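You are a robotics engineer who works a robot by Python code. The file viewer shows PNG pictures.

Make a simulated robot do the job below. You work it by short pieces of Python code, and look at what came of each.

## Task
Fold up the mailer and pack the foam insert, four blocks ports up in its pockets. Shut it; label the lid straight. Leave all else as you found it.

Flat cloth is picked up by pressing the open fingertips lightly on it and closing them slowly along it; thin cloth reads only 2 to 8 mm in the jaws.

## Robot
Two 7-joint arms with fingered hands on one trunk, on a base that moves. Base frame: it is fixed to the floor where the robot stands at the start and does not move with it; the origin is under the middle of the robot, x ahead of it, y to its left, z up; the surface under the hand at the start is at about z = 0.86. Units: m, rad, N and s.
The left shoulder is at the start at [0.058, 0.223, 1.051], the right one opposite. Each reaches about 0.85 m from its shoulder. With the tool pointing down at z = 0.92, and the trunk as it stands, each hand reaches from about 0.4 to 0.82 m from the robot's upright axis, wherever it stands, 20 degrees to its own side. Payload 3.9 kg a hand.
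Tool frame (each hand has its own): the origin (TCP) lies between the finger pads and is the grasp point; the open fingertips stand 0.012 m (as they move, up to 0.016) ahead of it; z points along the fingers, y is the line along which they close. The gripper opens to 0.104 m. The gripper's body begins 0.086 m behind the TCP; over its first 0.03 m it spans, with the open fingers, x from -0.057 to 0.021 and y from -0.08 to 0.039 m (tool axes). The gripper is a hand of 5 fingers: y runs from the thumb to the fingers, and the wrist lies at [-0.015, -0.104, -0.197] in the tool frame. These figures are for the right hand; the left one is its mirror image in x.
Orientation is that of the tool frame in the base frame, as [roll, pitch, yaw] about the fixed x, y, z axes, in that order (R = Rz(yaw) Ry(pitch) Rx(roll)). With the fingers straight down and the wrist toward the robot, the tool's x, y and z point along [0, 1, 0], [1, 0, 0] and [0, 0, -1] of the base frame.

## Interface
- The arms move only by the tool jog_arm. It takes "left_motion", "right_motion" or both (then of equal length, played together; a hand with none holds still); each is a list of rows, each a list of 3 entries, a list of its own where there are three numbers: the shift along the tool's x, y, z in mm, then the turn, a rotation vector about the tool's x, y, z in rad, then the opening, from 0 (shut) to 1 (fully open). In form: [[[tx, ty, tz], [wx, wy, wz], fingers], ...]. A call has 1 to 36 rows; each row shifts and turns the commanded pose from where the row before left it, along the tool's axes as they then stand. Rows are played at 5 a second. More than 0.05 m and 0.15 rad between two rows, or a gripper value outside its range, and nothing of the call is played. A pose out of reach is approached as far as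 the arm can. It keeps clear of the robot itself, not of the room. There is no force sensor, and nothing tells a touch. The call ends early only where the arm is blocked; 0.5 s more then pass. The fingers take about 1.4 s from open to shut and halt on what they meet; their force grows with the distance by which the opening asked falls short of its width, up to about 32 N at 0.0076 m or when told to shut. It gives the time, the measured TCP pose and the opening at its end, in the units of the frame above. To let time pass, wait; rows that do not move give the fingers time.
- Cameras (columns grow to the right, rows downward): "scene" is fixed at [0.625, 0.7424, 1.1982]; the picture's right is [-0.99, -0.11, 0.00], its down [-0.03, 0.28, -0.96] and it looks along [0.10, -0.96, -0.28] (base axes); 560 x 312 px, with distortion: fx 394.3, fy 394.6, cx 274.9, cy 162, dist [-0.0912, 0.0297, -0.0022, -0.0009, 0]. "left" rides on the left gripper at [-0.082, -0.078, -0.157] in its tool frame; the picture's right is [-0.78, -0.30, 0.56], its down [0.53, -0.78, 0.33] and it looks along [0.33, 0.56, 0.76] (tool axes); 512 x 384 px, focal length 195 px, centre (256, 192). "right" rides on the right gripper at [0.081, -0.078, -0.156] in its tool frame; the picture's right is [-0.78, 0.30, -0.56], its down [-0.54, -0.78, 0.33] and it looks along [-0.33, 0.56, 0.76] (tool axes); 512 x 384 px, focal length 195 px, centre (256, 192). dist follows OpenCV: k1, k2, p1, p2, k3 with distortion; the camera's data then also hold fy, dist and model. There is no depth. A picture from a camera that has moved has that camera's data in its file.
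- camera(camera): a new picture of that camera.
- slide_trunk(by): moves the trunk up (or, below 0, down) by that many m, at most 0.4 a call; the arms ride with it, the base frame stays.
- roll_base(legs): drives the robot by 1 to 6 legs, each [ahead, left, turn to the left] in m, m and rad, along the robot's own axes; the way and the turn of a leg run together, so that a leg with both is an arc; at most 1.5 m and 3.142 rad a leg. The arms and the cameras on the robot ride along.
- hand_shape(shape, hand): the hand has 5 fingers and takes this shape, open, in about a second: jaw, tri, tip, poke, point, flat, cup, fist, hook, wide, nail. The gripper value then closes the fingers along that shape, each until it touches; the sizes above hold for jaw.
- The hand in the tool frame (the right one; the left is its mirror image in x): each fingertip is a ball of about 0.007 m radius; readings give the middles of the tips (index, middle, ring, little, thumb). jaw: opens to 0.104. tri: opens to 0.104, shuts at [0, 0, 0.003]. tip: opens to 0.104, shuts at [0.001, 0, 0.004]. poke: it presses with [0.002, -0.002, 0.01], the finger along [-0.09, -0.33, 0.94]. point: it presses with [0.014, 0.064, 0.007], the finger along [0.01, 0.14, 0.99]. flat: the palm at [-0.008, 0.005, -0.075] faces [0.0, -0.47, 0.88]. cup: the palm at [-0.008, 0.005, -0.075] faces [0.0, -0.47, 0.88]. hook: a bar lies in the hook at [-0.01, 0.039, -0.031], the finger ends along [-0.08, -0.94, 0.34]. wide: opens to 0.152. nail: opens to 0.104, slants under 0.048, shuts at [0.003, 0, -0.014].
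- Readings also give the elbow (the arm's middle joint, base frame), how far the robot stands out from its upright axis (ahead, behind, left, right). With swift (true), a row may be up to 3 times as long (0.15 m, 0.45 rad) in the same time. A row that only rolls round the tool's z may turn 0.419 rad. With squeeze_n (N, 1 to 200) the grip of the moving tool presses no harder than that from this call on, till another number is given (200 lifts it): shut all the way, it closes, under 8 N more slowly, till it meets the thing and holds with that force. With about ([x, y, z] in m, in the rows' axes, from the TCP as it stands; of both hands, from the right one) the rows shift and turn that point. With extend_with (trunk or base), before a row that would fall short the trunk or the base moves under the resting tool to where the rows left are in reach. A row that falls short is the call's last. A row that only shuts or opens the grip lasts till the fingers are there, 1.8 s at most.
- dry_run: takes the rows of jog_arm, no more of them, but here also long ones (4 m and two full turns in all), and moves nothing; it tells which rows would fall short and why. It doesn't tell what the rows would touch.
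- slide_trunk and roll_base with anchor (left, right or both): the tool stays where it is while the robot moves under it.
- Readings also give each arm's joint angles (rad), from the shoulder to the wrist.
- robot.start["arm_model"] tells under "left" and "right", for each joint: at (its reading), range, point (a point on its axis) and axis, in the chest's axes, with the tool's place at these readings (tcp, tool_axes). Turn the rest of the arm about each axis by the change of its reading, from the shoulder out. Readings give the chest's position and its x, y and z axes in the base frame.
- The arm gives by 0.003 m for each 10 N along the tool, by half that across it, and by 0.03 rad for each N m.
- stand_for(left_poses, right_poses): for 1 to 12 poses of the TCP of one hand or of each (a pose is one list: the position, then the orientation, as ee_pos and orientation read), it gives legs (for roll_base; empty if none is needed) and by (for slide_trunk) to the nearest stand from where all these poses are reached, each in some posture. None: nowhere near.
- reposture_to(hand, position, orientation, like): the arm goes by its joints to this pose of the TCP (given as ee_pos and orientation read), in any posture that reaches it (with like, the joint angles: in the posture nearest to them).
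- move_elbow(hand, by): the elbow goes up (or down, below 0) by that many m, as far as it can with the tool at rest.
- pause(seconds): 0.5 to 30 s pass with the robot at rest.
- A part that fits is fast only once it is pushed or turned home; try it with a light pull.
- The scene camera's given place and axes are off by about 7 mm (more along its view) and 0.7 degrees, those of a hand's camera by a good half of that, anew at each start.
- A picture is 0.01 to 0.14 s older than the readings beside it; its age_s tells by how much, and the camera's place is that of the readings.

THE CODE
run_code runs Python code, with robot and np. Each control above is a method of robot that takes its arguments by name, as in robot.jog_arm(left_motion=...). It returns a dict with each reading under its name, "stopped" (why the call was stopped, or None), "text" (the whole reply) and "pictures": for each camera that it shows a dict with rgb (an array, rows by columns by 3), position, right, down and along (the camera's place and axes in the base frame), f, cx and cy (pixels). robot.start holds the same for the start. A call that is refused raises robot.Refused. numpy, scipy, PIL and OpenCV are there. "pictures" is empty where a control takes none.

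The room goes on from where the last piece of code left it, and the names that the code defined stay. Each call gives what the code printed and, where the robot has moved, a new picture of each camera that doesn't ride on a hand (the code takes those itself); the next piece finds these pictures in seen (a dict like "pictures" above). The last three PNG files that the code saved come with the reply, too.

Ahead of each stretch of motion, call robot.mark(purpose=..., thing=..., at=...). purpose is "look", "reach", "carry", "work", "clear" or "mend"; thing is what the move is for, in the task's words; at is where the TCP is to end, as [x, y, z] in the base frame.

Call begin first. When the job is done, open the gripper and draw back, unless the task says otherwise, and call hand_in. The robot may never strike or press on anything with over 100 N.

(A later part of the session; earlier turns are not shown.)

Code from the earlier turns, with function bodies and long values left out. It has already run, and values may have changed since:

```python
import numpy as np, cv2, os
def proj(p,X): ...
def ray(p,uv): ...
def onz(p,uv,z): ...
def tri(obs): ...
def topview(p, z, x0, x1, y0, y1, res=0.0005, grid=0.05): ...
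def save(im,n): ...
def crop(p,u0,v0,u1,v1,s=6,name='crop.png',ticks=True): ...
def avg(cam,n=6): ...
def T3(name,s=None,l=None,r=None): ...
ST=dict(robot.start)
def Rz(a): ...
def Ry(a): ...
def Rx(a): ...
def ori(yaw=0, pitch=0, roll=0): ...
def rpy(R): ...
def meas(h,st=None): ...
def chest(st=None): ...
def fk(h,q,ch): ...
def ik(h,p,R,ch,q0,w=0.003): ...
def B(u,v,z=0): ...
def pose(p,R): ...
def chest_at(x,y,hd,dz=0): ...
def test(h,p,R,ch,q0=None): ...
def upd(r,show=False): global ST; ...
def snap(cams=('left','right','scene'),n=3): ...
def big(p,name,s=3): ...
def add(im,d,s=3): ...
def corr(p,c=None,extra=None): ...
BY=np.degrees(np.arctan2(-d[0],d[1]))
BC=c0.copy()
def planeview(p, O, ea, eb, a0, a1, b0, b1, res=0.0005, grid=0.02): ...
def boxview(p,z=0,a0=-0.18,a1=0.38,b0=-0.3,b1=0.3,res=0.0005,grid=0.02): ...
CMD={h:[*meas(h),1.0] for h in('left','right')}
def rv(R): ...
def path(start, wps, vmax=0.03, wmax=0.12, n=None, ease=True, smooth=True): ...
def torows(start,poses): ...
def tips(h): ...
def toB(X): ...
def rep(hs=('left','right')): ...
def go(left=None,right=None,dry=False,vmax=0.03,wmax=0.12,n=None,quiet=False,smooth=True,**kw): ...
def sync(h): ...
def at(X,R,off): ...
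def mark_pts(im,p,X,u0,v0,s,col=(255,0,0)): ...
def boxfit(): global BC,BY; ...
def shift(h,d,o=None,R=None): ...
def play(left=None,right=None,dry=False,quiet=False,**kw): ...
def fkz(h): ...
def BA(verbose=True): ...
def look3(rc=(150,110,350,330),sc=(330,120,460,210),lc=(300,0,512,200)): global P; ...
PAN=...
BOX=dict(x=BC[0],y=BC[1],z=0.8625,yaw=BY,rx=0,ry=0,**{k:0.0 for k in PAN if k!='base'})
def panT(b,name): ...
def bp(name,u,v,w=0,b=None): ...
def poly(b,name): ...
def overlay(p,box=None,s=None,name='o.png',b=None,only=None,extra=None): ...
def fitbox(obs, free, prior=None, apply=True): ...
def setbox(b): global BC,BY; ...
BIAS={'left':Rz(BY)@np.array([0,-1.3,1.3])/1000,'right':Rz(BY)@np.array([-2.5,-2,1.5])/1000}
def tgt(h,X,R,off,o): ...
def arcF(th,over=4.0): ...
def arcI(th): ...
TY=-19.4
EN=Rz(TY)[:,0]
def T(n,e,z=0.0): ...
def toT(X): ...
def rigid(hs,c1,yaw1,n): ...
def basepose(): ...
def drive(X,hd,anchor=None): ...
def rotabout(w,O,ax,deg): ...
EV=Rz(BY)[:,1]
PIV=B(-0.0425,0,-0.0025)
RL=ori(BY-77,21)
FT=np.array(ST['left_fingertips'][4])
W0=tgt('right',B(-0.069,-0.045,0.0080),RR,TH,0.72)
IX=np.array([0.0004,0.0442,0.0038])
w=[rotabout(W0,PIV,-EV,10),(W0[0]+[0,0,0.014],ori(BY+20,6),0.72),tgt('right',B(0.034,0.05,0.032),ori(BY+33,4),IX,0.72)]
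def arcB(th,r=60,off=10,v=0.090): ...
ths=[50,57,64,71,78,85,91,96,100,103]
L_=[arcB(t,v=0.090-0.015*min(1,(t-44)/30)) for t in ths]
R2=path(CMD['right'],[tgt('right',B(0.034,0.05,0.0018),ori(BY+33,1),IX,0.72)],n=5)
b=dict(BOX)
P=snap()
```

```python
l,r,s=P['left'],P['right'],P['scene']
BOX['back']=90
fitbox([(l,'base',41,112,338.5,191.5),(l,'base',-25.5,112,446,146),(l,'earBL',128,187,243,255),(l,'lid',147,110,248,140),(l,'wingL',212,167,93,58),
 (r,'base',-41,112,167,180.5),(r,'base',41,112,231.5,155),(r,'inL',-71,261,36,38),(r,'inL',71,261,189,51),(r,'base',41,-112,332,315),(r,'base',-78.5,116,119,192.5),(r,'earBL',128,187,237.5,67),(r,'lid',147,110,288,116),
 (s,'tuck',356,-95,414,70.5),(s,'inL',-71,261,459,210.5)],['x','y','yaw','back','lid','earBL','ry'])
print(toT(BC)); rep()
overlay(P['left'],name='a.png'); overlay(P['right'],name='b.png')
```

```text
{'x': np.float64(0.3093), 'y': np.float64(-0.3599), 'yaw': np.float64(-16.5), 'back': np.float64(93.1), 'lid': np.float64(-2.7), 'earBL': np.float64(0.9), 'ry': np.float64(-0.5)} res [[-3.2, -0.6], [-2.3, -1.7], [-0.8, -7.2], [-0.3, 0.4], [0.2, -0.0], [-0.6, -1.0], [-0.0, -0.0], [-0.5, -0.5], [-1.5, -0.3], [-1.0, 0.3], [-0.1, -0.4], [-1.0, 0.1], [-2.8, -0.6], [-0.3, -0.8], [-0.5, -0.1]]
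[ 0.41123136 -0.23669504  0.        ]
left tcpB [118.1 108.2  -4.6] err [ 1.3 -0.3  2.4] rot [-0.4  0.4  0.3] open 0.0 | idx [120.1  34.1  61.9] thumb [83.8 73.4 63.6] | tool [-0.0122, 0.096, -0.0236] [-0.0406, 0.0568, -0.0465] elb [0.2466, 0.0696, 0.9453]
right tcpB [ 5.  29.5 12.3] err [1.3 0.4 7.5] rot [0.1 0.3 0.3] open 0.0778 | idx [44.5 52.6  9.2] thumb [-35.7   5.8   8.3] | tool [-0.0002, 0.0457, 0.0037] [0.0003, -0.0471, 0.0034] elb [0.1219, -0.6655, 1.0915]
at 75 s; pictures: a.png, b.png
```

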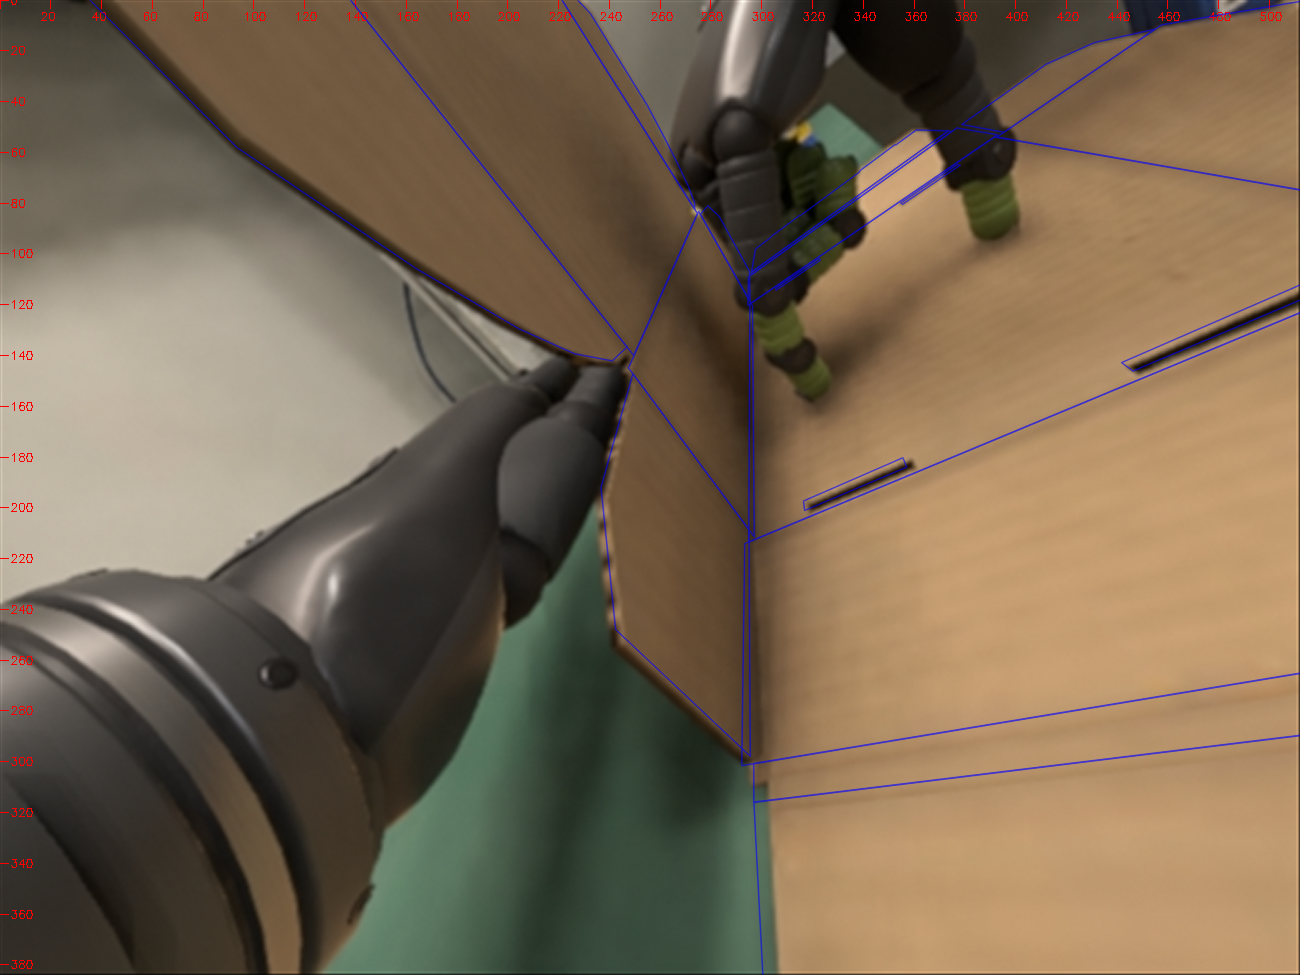

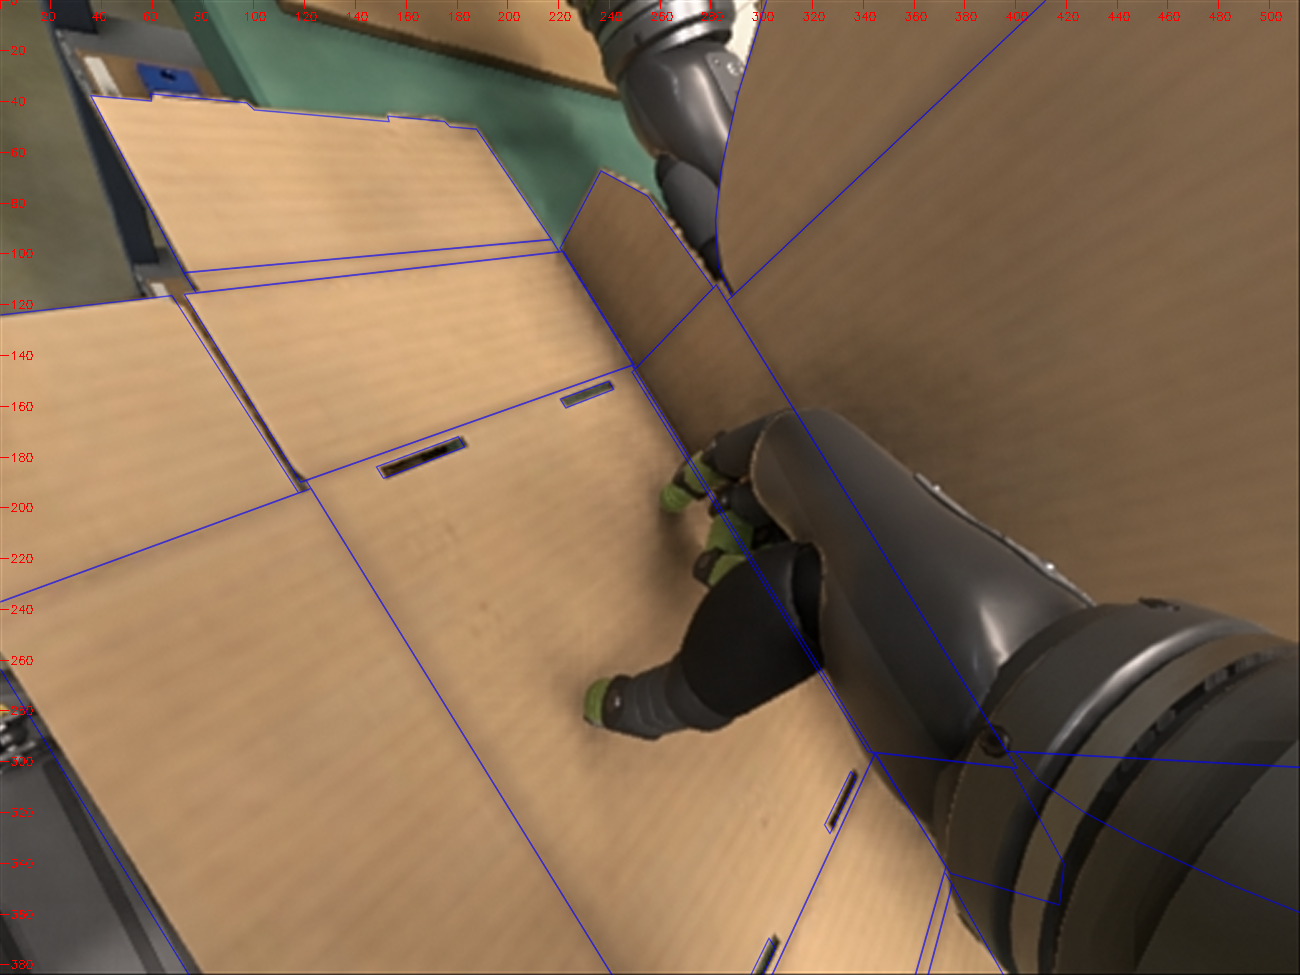

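```python
RL=ori(BY-84,26)
w=tgt('left',B(0.122,0.075,0.105),RL,FT,1.0)
robot.mark(purpose='work',thing='mailer back wall',at=w[0].tolist())
go([tgt('left',B(0.105,0.074,0.070),ori(BY-82,27),FT,1.0),w],vmax=0.012)
P=snap(); overlay(P['left'],name='a.png'); overlay(P['right'],name='b.png'); overlay(P['scene'],(280,40,560,230),name='c.png')
```

```text
left tcpB [158.  108.8  38.4] err [ 0.4 -1.6  0.1] rot [-0.  -0.2  0.4] open 0.0 | idx [154.1  31.9 101.6] thumb [120.2  73.8 106.1] | tool [-0.0122, 0.096, -0.0236] [-0.0412, 0.0572, -0.0476] elb [0.2866, 0.0351, 0.9775]
at 77 s; pictures: scene, a.png, b.png, c.png
```

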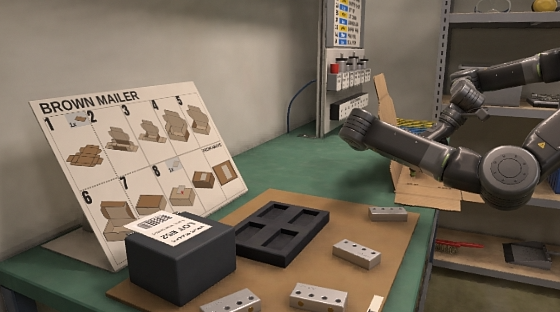

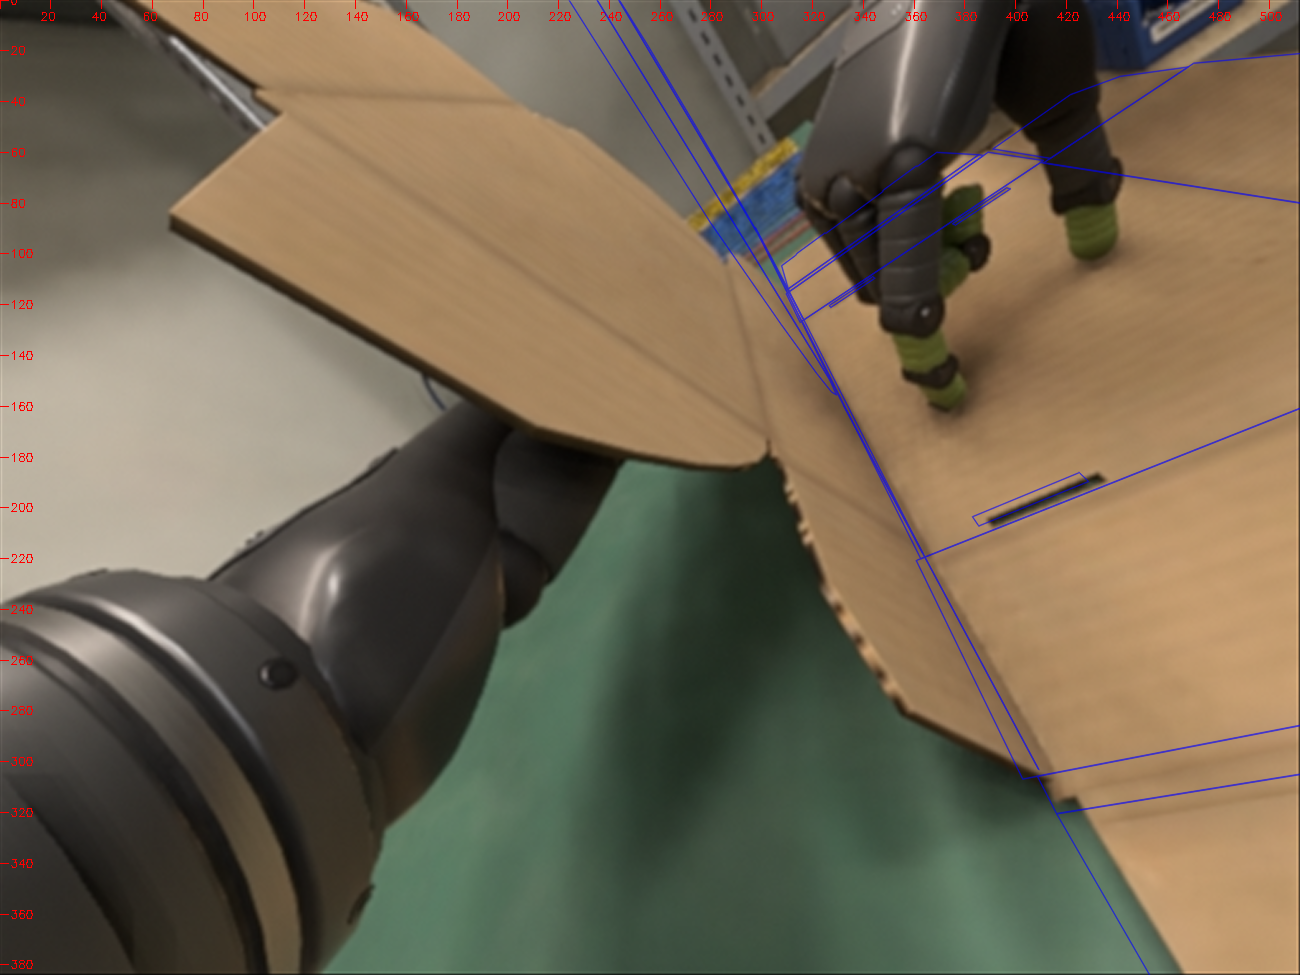

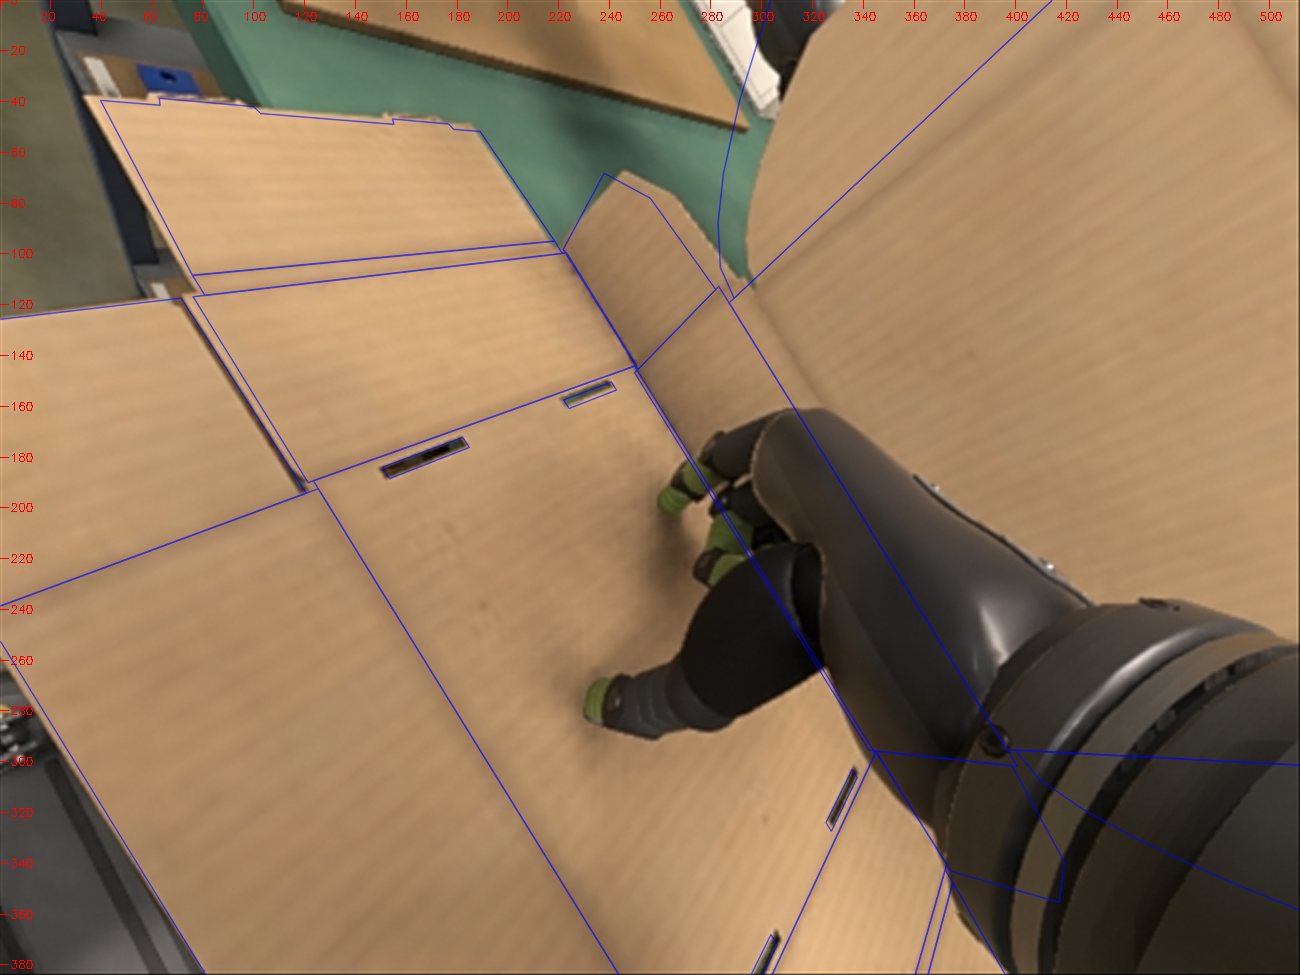

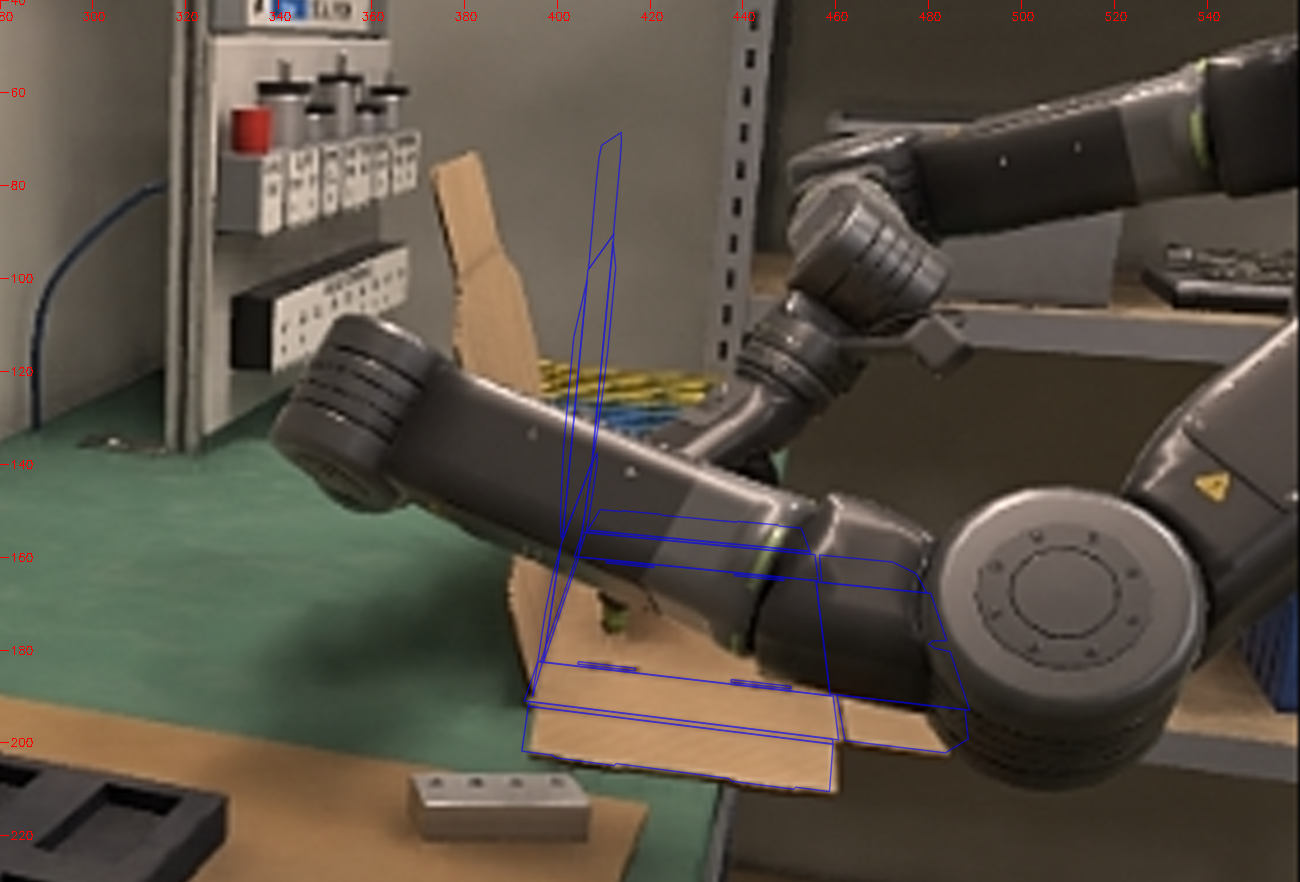

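```python
l,r,s=P['left'],P['right'],P['scene']
BOX['back']=75
fitbox([(l,'base',41,112,412,197),(l,'earBL',128,187,357,280),(l,'lid',147,110,303,176),(l,'wingL',268,167,67,84.5),(l,'lid',295.5,107,101,35),(l,'lid',295.5,-107,204,40),(l,'wingL',212,167,212,168),
 (r,'base',-41,112,166.5,180.5),(r,'base',41,112,231.5,155),(r,'inL',-71,261,33.5,38),(r,'inL',71,261,188,50.5),(r,'base',41,-112,332,315),(r,'earBL',128,187,246,67),(r,'lid',147,110,296,113),
 (s,'tuck',356,-95,382,73),(s,'inL',-71,261,459.5,210.5)],['x','y','yaw','back','lid','earBL','wingL'])
R,t=panT(BOX,'lid'); print('tips in lid frame',((tips('left')-t)@R*1000).round(0))
```

```text
{'x': np.float64(0.3082), 'y': np.float64(-0.3583), 'yaw': np.float64(-16.0), 'back': np.float64(70.7), 'lid': np.float64(2.7), 'earBL': np.float64(2.7), 'wingL': np.float64(0.3)} res [[-3.1, -0.4], [-0.9, -5.6], [-1.5, -1.1], [-1.0, -0.1], [0.5, 0.2], [1.6, 0.7], [-4.9, -0.7], [-1.0, -0.6], [-1.0, -0.3], [-0.7, 0.1], [-2.3, -0.3], [-1.4, -1.2], [-0.7, 0.7], [-1.0, 0.3], [1.0, 0.0], [0.9, 0.2]]
tips in lid frame [[ 197.   29.  -46.]
 [ 205.   22.  -69.]
 [ 210.   33.  -89.]
 [ 213.   61. -107.]
 [ 192.   72.  -12.]]
at 77 s; pictures: none, as the robot has not moved
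```

```python
BIAS['right']=Rz(BY)@np.array([1.5,-1.5,0])/1000
RR=ori(BY+10,-5)
robot.mark(purpose='work',thing='mailer back wall',at=B(0.07,0.1,0.03).tolist())
go(right=[(CMD['right'][0]+[0,0,0.012],None,0.72),tgt('right',B(0.017,0.066,0.014),RR,IX,0.72),tgt('right',B(0.017,0.066,0.0015),RR,IX,0.72)],vmax=0.012,wmax=0.1)
def arcB2(th,r=112,off=10.5,v=0.066):
    t=np.radians(th); u=76.5+r*np.cos(t)+off*np.sin(t); z=r*np.sin(t)-off*np.cos(t)
    return tgt('left',B(u/1000,v,z/1000),RL,FT,1.0)
L_=[arcB2(t) for t in(76,82,89,96,103,109,114,118,121)]
r=play(left=L_,dry=True)
play(left=L_); rep(['right'])
b=dict(BOX); b.update(back=117,lid=4)
P=snap(); overlay(P['left'],name='a.png',b=b); overlay(P['right'],name='b.png',b=b); overlay(P['scene'],(280,40,560,230),name='c.png',b=b)
```

```text
right tcpB [-27.   56.8  14.2] err [ 0.5 -2.7  5.1] rot [ 0.1 -1.  -0.1] open 0.0716 | idx [16.5 63.8  6.9] thumb [-72.6  48.1  14.3] | tool [-0.0006, 0.0444, 0.0042] [-0.0007, -0.0463, 0.0032] elb [0.1595, -0.6001, 1.075]
9 rows: ['every row is in reach']
left tcpB [65.7 99.8 36.5] err [ 2.  -1.3  1.8] rot [-0.1  0.1  0.1] open 0.0 | idx [61.  23.1 99.9] thumb [ 34.4  64.2 105.1] | tool [-0.0122, 0.096, -0.0236] [-0.0347, 0.0592, -0.0473] elb [0.2387, 0.1024, 0.9575]
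right tcpB [-27.1  56.6  14.2] err [ 0.4 -2.9  5.1] rot [ 0.2 -1.2  0. ] open 0.0742 | idx [16.3 63.7  7. ] thumb [-72.7  47.8  14.1] | tool [-0.0006, 0.0444, 0.0042] [-0.0007, -0.0463, 0.0032] elb [0.1595, -0.6001, 1.075]
at 81 s; pictures: scene, a.png, b.png, c.png
```

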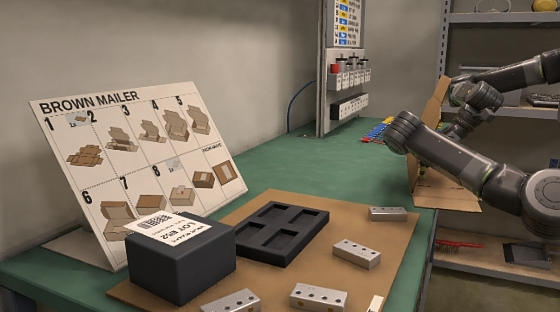

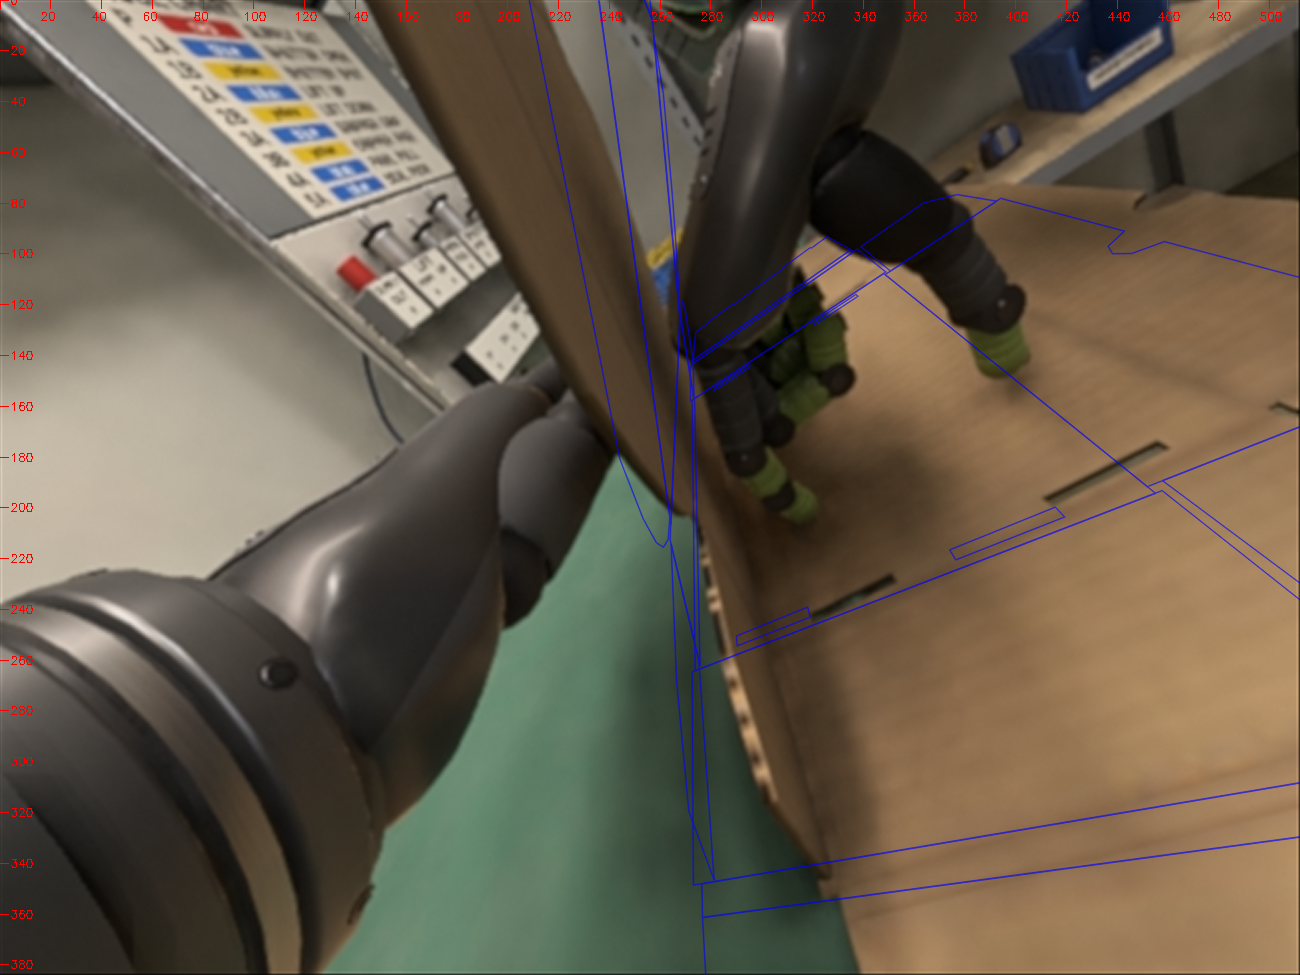

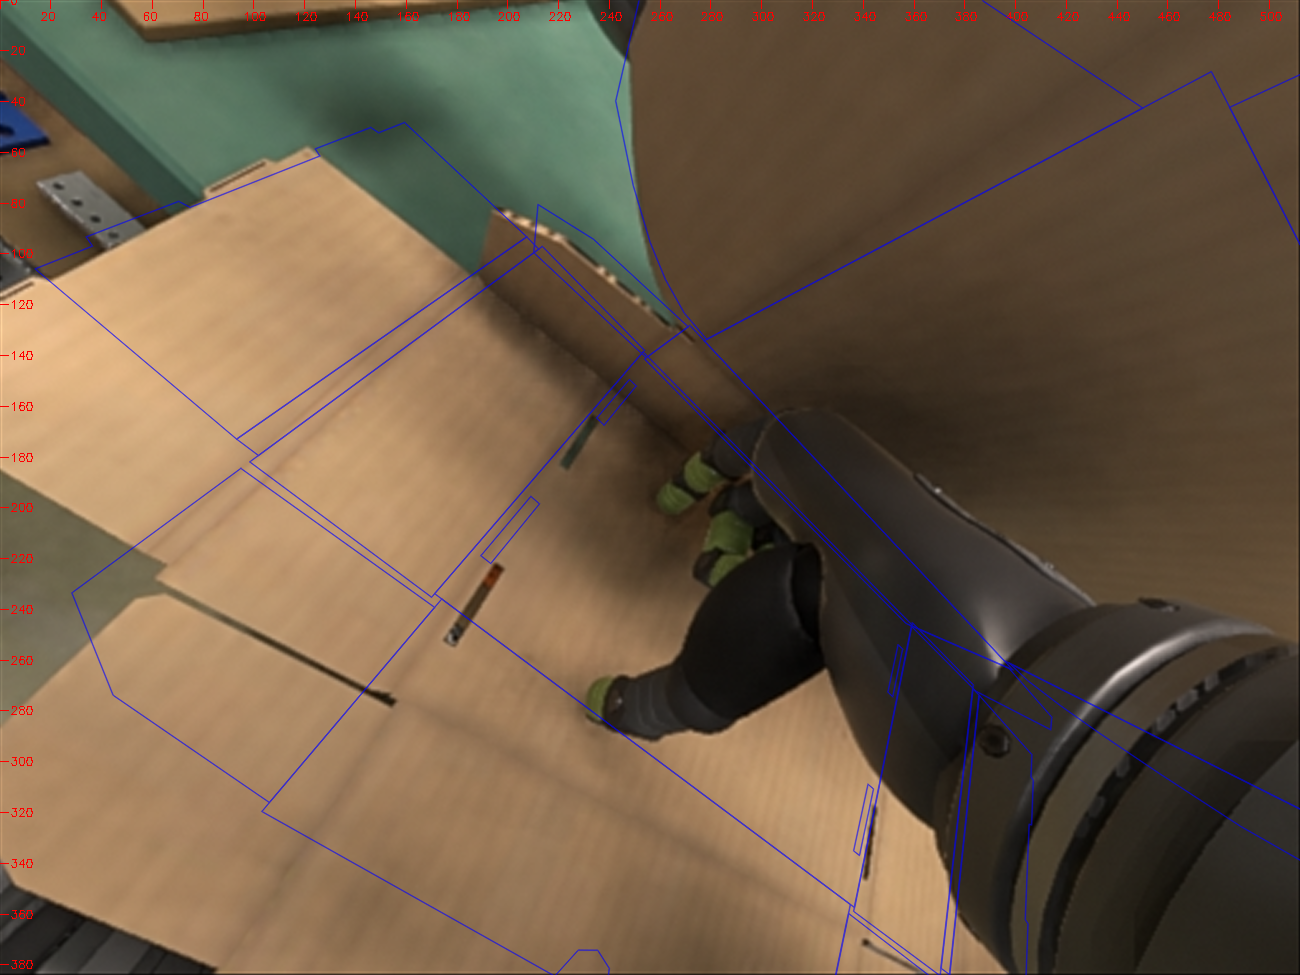

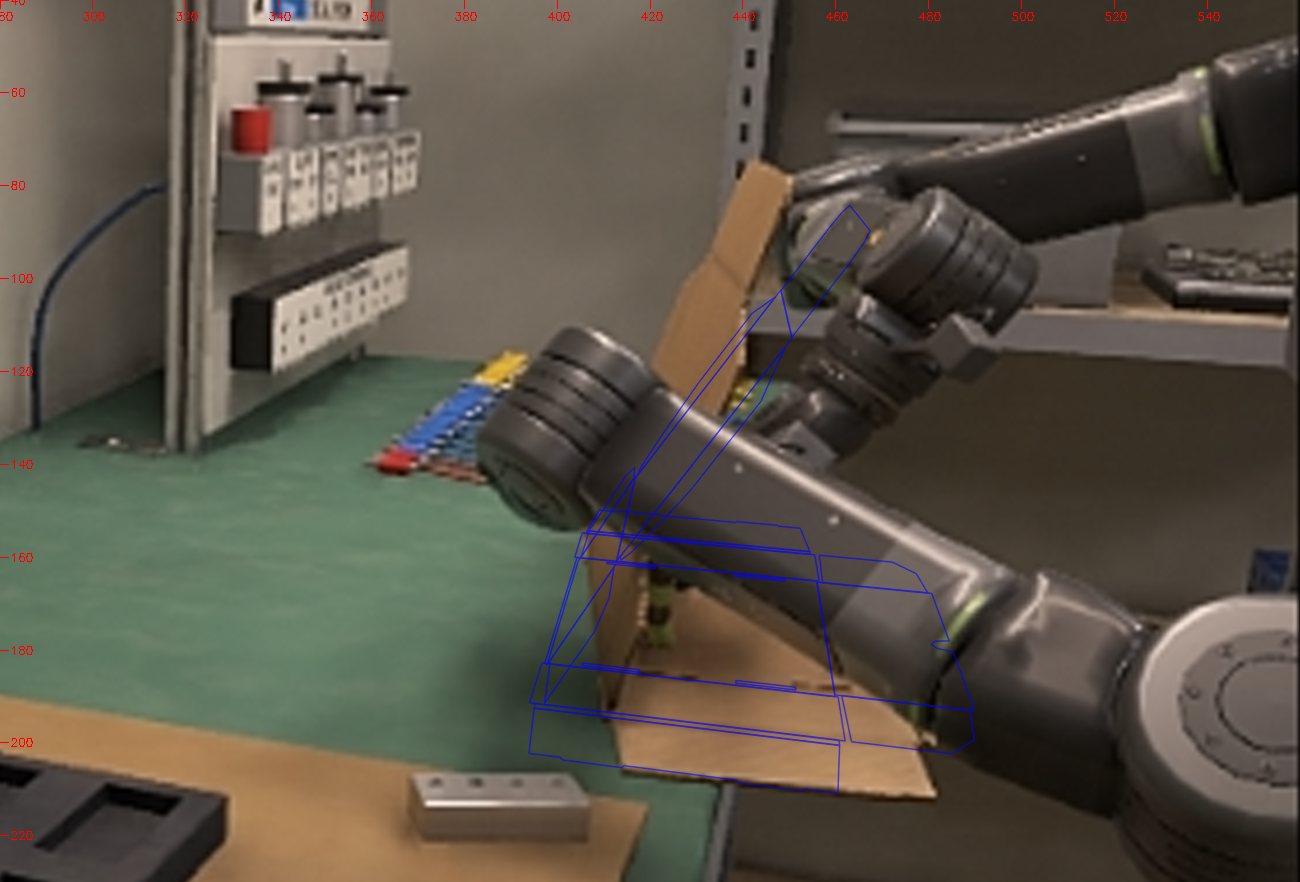

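```python
l,r,s=P['left'],P['right'],P['scene']
BOX.update(back=105,lid=3,x=BOX['x']-0.025,yaw=-10)
fitbox([(l,'base',41,112,335,235.5),(l,'base',-41,112,435,186),(l,'earBL',128,187,303,315),(l,'lid',147,110,272,203),
 (r,'base',-41,112,186.5,238),(r,'base',25.5,112,222.5,184),(r,'inL',71,261,121,58),(r,'base',-78.5,116,155,277),(r,'sideL',-78,187,61.5,228),(r,'earBL',128,187,194.5,83),(r,'lid',147,110,273,134),(r,'base',-41,-112,342.5,332),
 (s,'inL',-71,261,481.5,212),(s,'inL',71,261,414,206),(s,'tuck',357,92,450.5,79)],['x','y','yaw','back','lid','earBL'])
print(toT(BC)); rep()
overlay(P['left'],name='a.png'); overlay(P['right'],name='b.png'); overlay(P['scene'],(280,40,560,230),name='c.png')
def com(b=None):
    b=b or BOX; M=0;S=0
    for k in PAN:
        q=np.array(PAN[k][3],float); x,y=q.T; cr=x*np.roll(y,-1)-np.roll(x,-1)*y; A=cr.sum()/2
        c=np.array([((x+np.roll(x,-1))*cr).sum(),((y+np.roll(y,-1))*cr).sum()])/(6*A)
        M+=abs(A); S=S+abs(A)*bp(k,c[0],c[1],0,b)
    return S/M
print('com',toT(com())); b=dict(BOX); b['back']=85; print(toT(com(b)))
```

```text
{'x': np.float64(0.2885), 'y': np.float64(-0.3546), 'yaw': np.float64(-10.3), 'back': np.float64(101.4), 'lid': np.float64(4.6), 'earBL': np.float64(1.2)} res [[-0.2, 0.2], [-0.2, 0.6], [0.1, -2.1], [-0.2, -5.1], [-0.5, -0.2], [-1.1, -0.4], [0.3, 0.1], [-0.4, -0.3], [0.6, 0.6], [0.4, -0.8], [-1.7, -1.7], [-1.3, -0.2], [0.9, -0.4], [0.8, -0.7], [0.3, -1.0]]
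[ 0.38994418 -0.23862043  0.        ]
left tcpB [95.3 92.7 36.5] err [ 1.8 -1.4  1.8] rot [-0.1  0.1  0.1] open 0.0 | idx [83.  16.9 99.9] thumb [ 60.6  60.4 105.1] | tool [-0.0122, 0.096, -0.0236] [-0.0347, 0.0592, -0.0473] elb [0.2387, 0.1024, 0.9575]
right tcpB [-1.4 58.9 14.2] err [ 0.1 -3.   5.1] rot [ 0.2 -1.2  0. ] open 0.0742 | idx [42.6 61.6  7. ] thumb [-47.6  54.7  14.1] | tool [-0.0006, 0.0444, 0.0042] [-0.0007, -0.0463, 0.0032] elb [0.1595, -0.6001, 1.075]
com [ 0.39451162 -0.23788727  0.05471932]
[ 0.4104631  -0.23532297  0.05664907]
at 81 s; pictures: a.png, b.png, c.png
```

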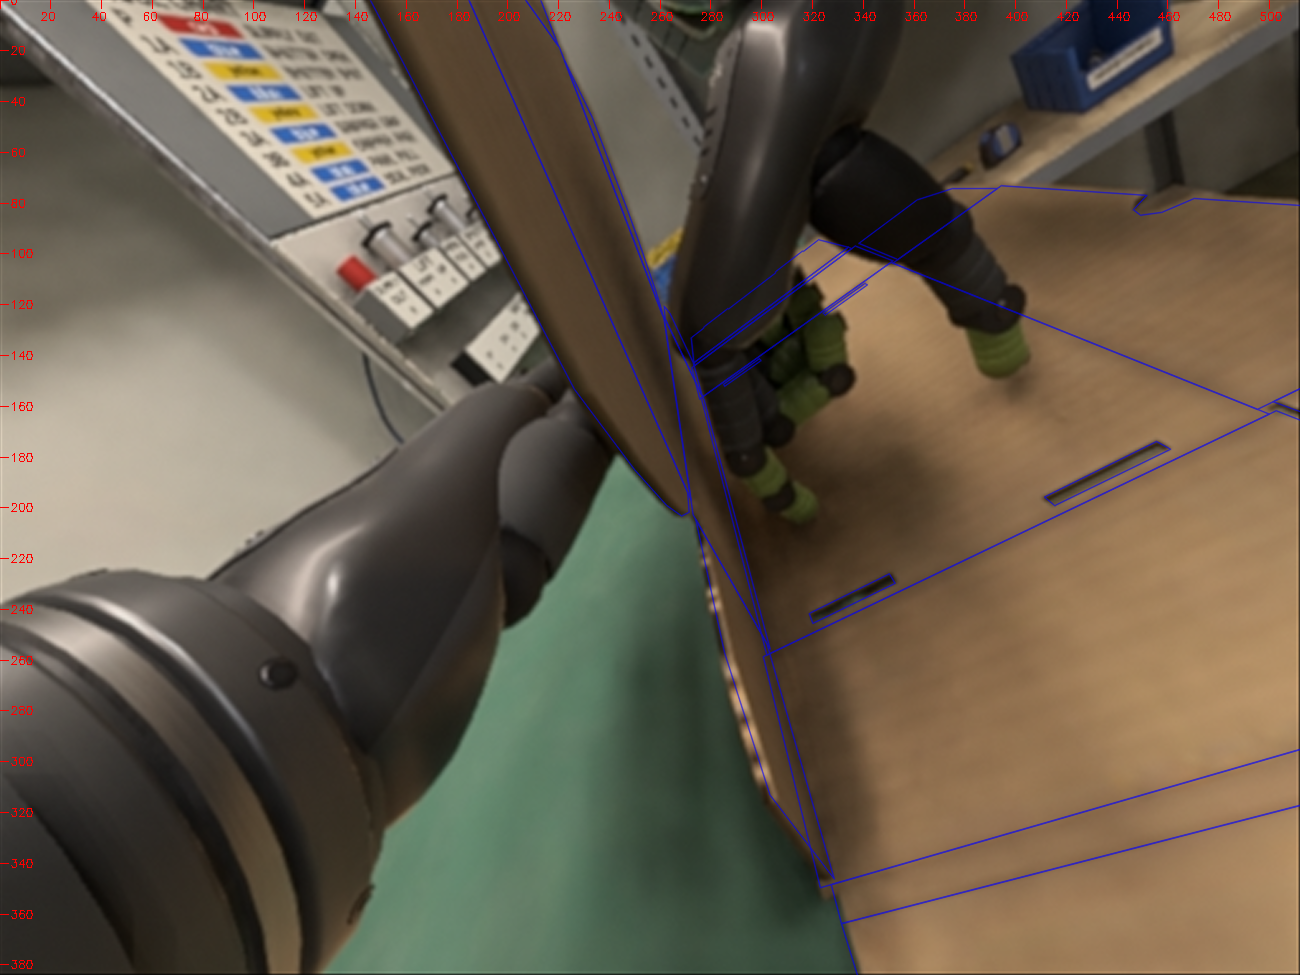

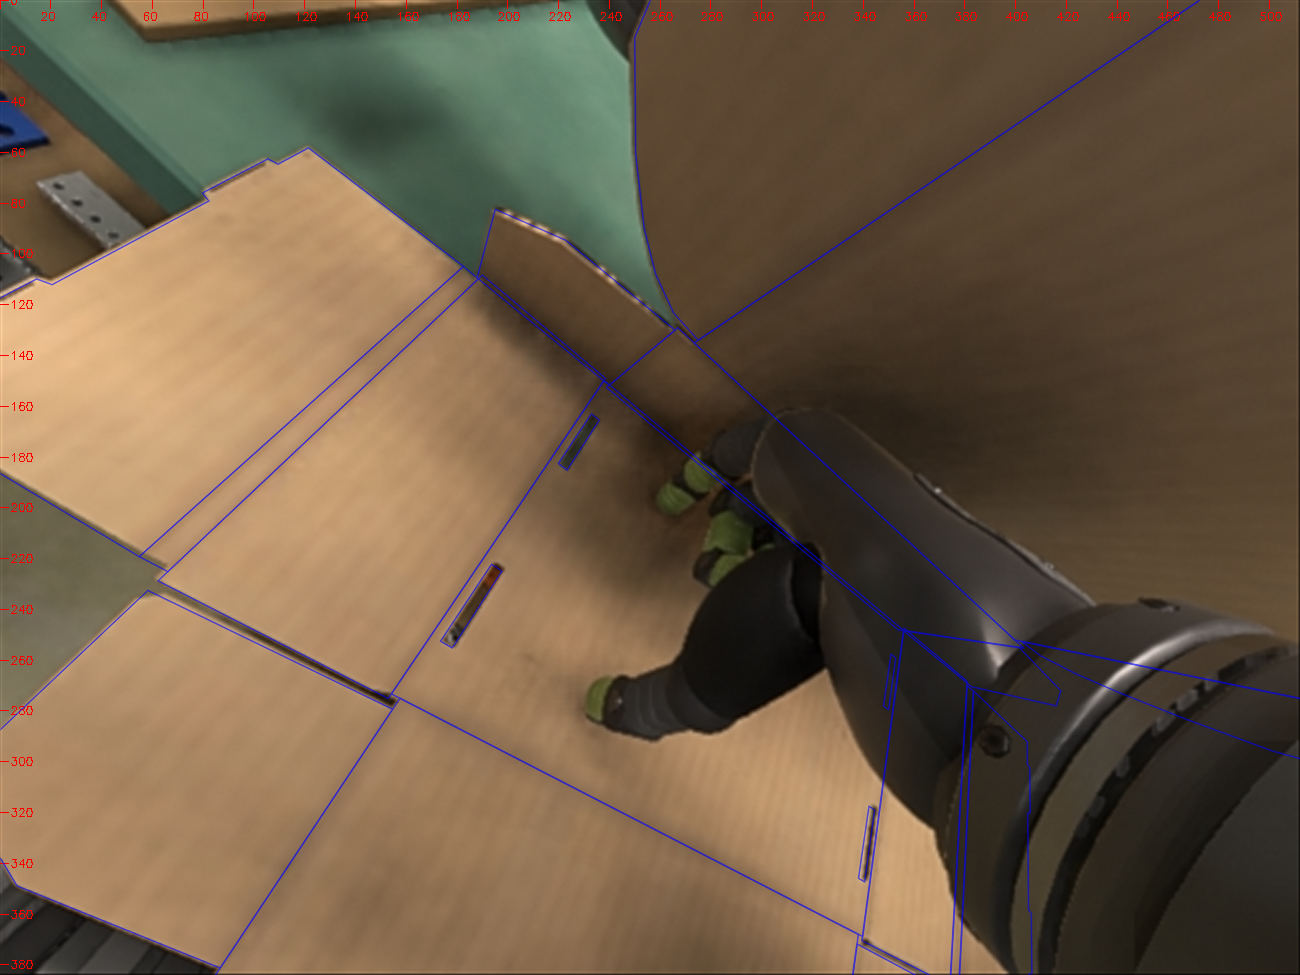

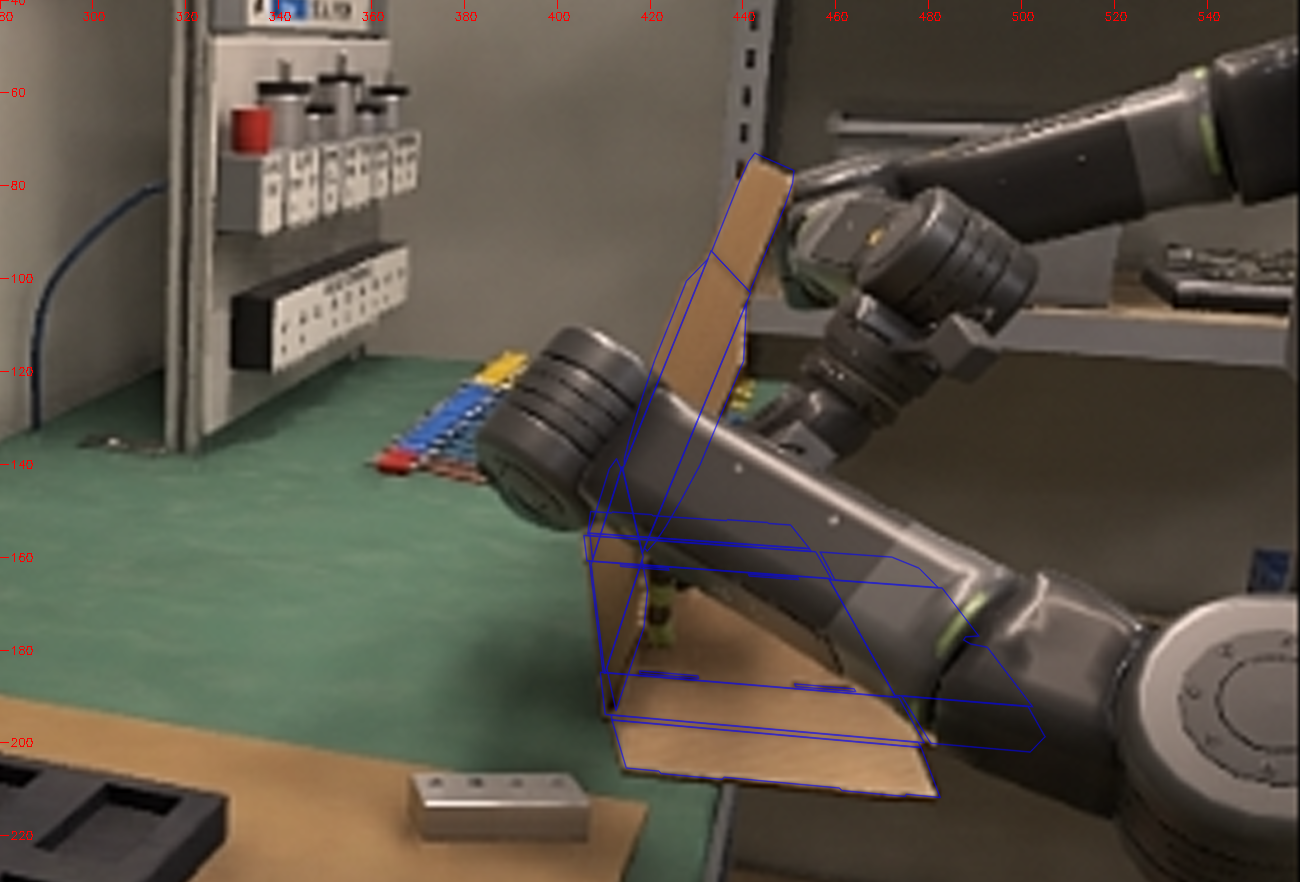

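```python
FLATL=np.array(ST['left_fingertips']); print(FLATL)
robot.mark(purpose='mend',thing='mailer back wall',at=B(-0.05,0.05,0.04).tolist())
RL0=RL
go([tgt('left',B(0.085,0.062,0.110),RL,FT,1.0),tgt('left',B(0.113,0.060,0.107),RL,FT,1.0)],vmax=0.018)
RR=ori(TY,-6)
go(right=[(CMD['right'][0]+[0,0,0.014],None,0.75),tgt('right',B(-0.062,0.055,0.028),RR,[0,0,0],1.0)],vmax=0.02)
upd(robot.hand_shape(shape='flat',hand='right')); print(ST['right_fingertips']); rep(); print((toB(tips('right'))*1000).round(0))
b=dict(BOX); b.update(back=81,lid=0)
P=snap(); overlay(P['left'],name='a.png',b=b); overlay(P['right'],name='b.png',b=b); overlay(P['scene'],(280,40,560,230),name='c.png',b=b)
```

```text
[[-0.0122  0.096  -0.0236]
 [ 0.0115  0.1058 -0.0202]
 [ 0.0336  0.097  -0.0242]
 [ 0.0541  0.0729 -0.0332]
 [-0.0347  0.0592 -0.0473]]
left tcpB [152.9  90.4  41.6] err [ 0.7 -0.9  1.3] rot [ 0.   0.1 -0.2] open 0.0 | idx [140.3  14.5 104.9] thumb [114.9  59.4 110. ] | tool [-0.0122, 0.096, -0.0236] [-0.0379, 0.058, -0.0477] elb [0.2702, 0.0634, 0.969]
right tcpB [-62.5  53.5  28.5] err [ 0.9 -3.1  0.5] rot [-0.2  0.1 -0.1] open 0.1036 | idx [-6.8 44.5 21. ] thumb [-121.4   63.3   32.4] | tool [0.0, 0.0569, 0.0016] [0.0002, -0.0598, 0.0024] elb [0.174, -0.5797, 1.0877]
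[[0.0109, 0.0934, -0.0204], [-0.0116, 0.0995, -0.0134], [-0.0317, 0.0891, -0.0148], [-0.0548, 0.0692, -0.0299], [0.0474, 0.0515, -0.0451]]
left tcpB [153.4  88.9  40.4] err [ 1.1 -2.4  0.1] rot [-0.2 -0.  -0.2] open 0.0 | idx [140.6  13.2 103.9] thumb [112.2  58.6 107.5] | tool [-0.0122, 0.096, -0.0236] [-0.0409, 0.057, -0.0468] elb [0.2714, 0.0652, 0.9697]
right tcpB [-62.5  53.5  28.5] err [ 0.9 -3.1  0.5] rot [-0.1  0.2  0. ] open 0.0 | idx [33.1 49.3 38.8] thumb [ 0.3 91.6 67.7] | tool [0.0109, 0.0934, -0.0204] [0.0474, 0.0515, -0.0451] elb [0.174, -0.5797, 1.0877]
[[ 33.  49.  39.]
 [ 35.  26.  31.]
 [ 22.   8.  34.]
 [ -0. -12.  51.]
 [  0.  92.  68.]]
at 86 s; pictures: scene, a.png, b.png, c.png
```

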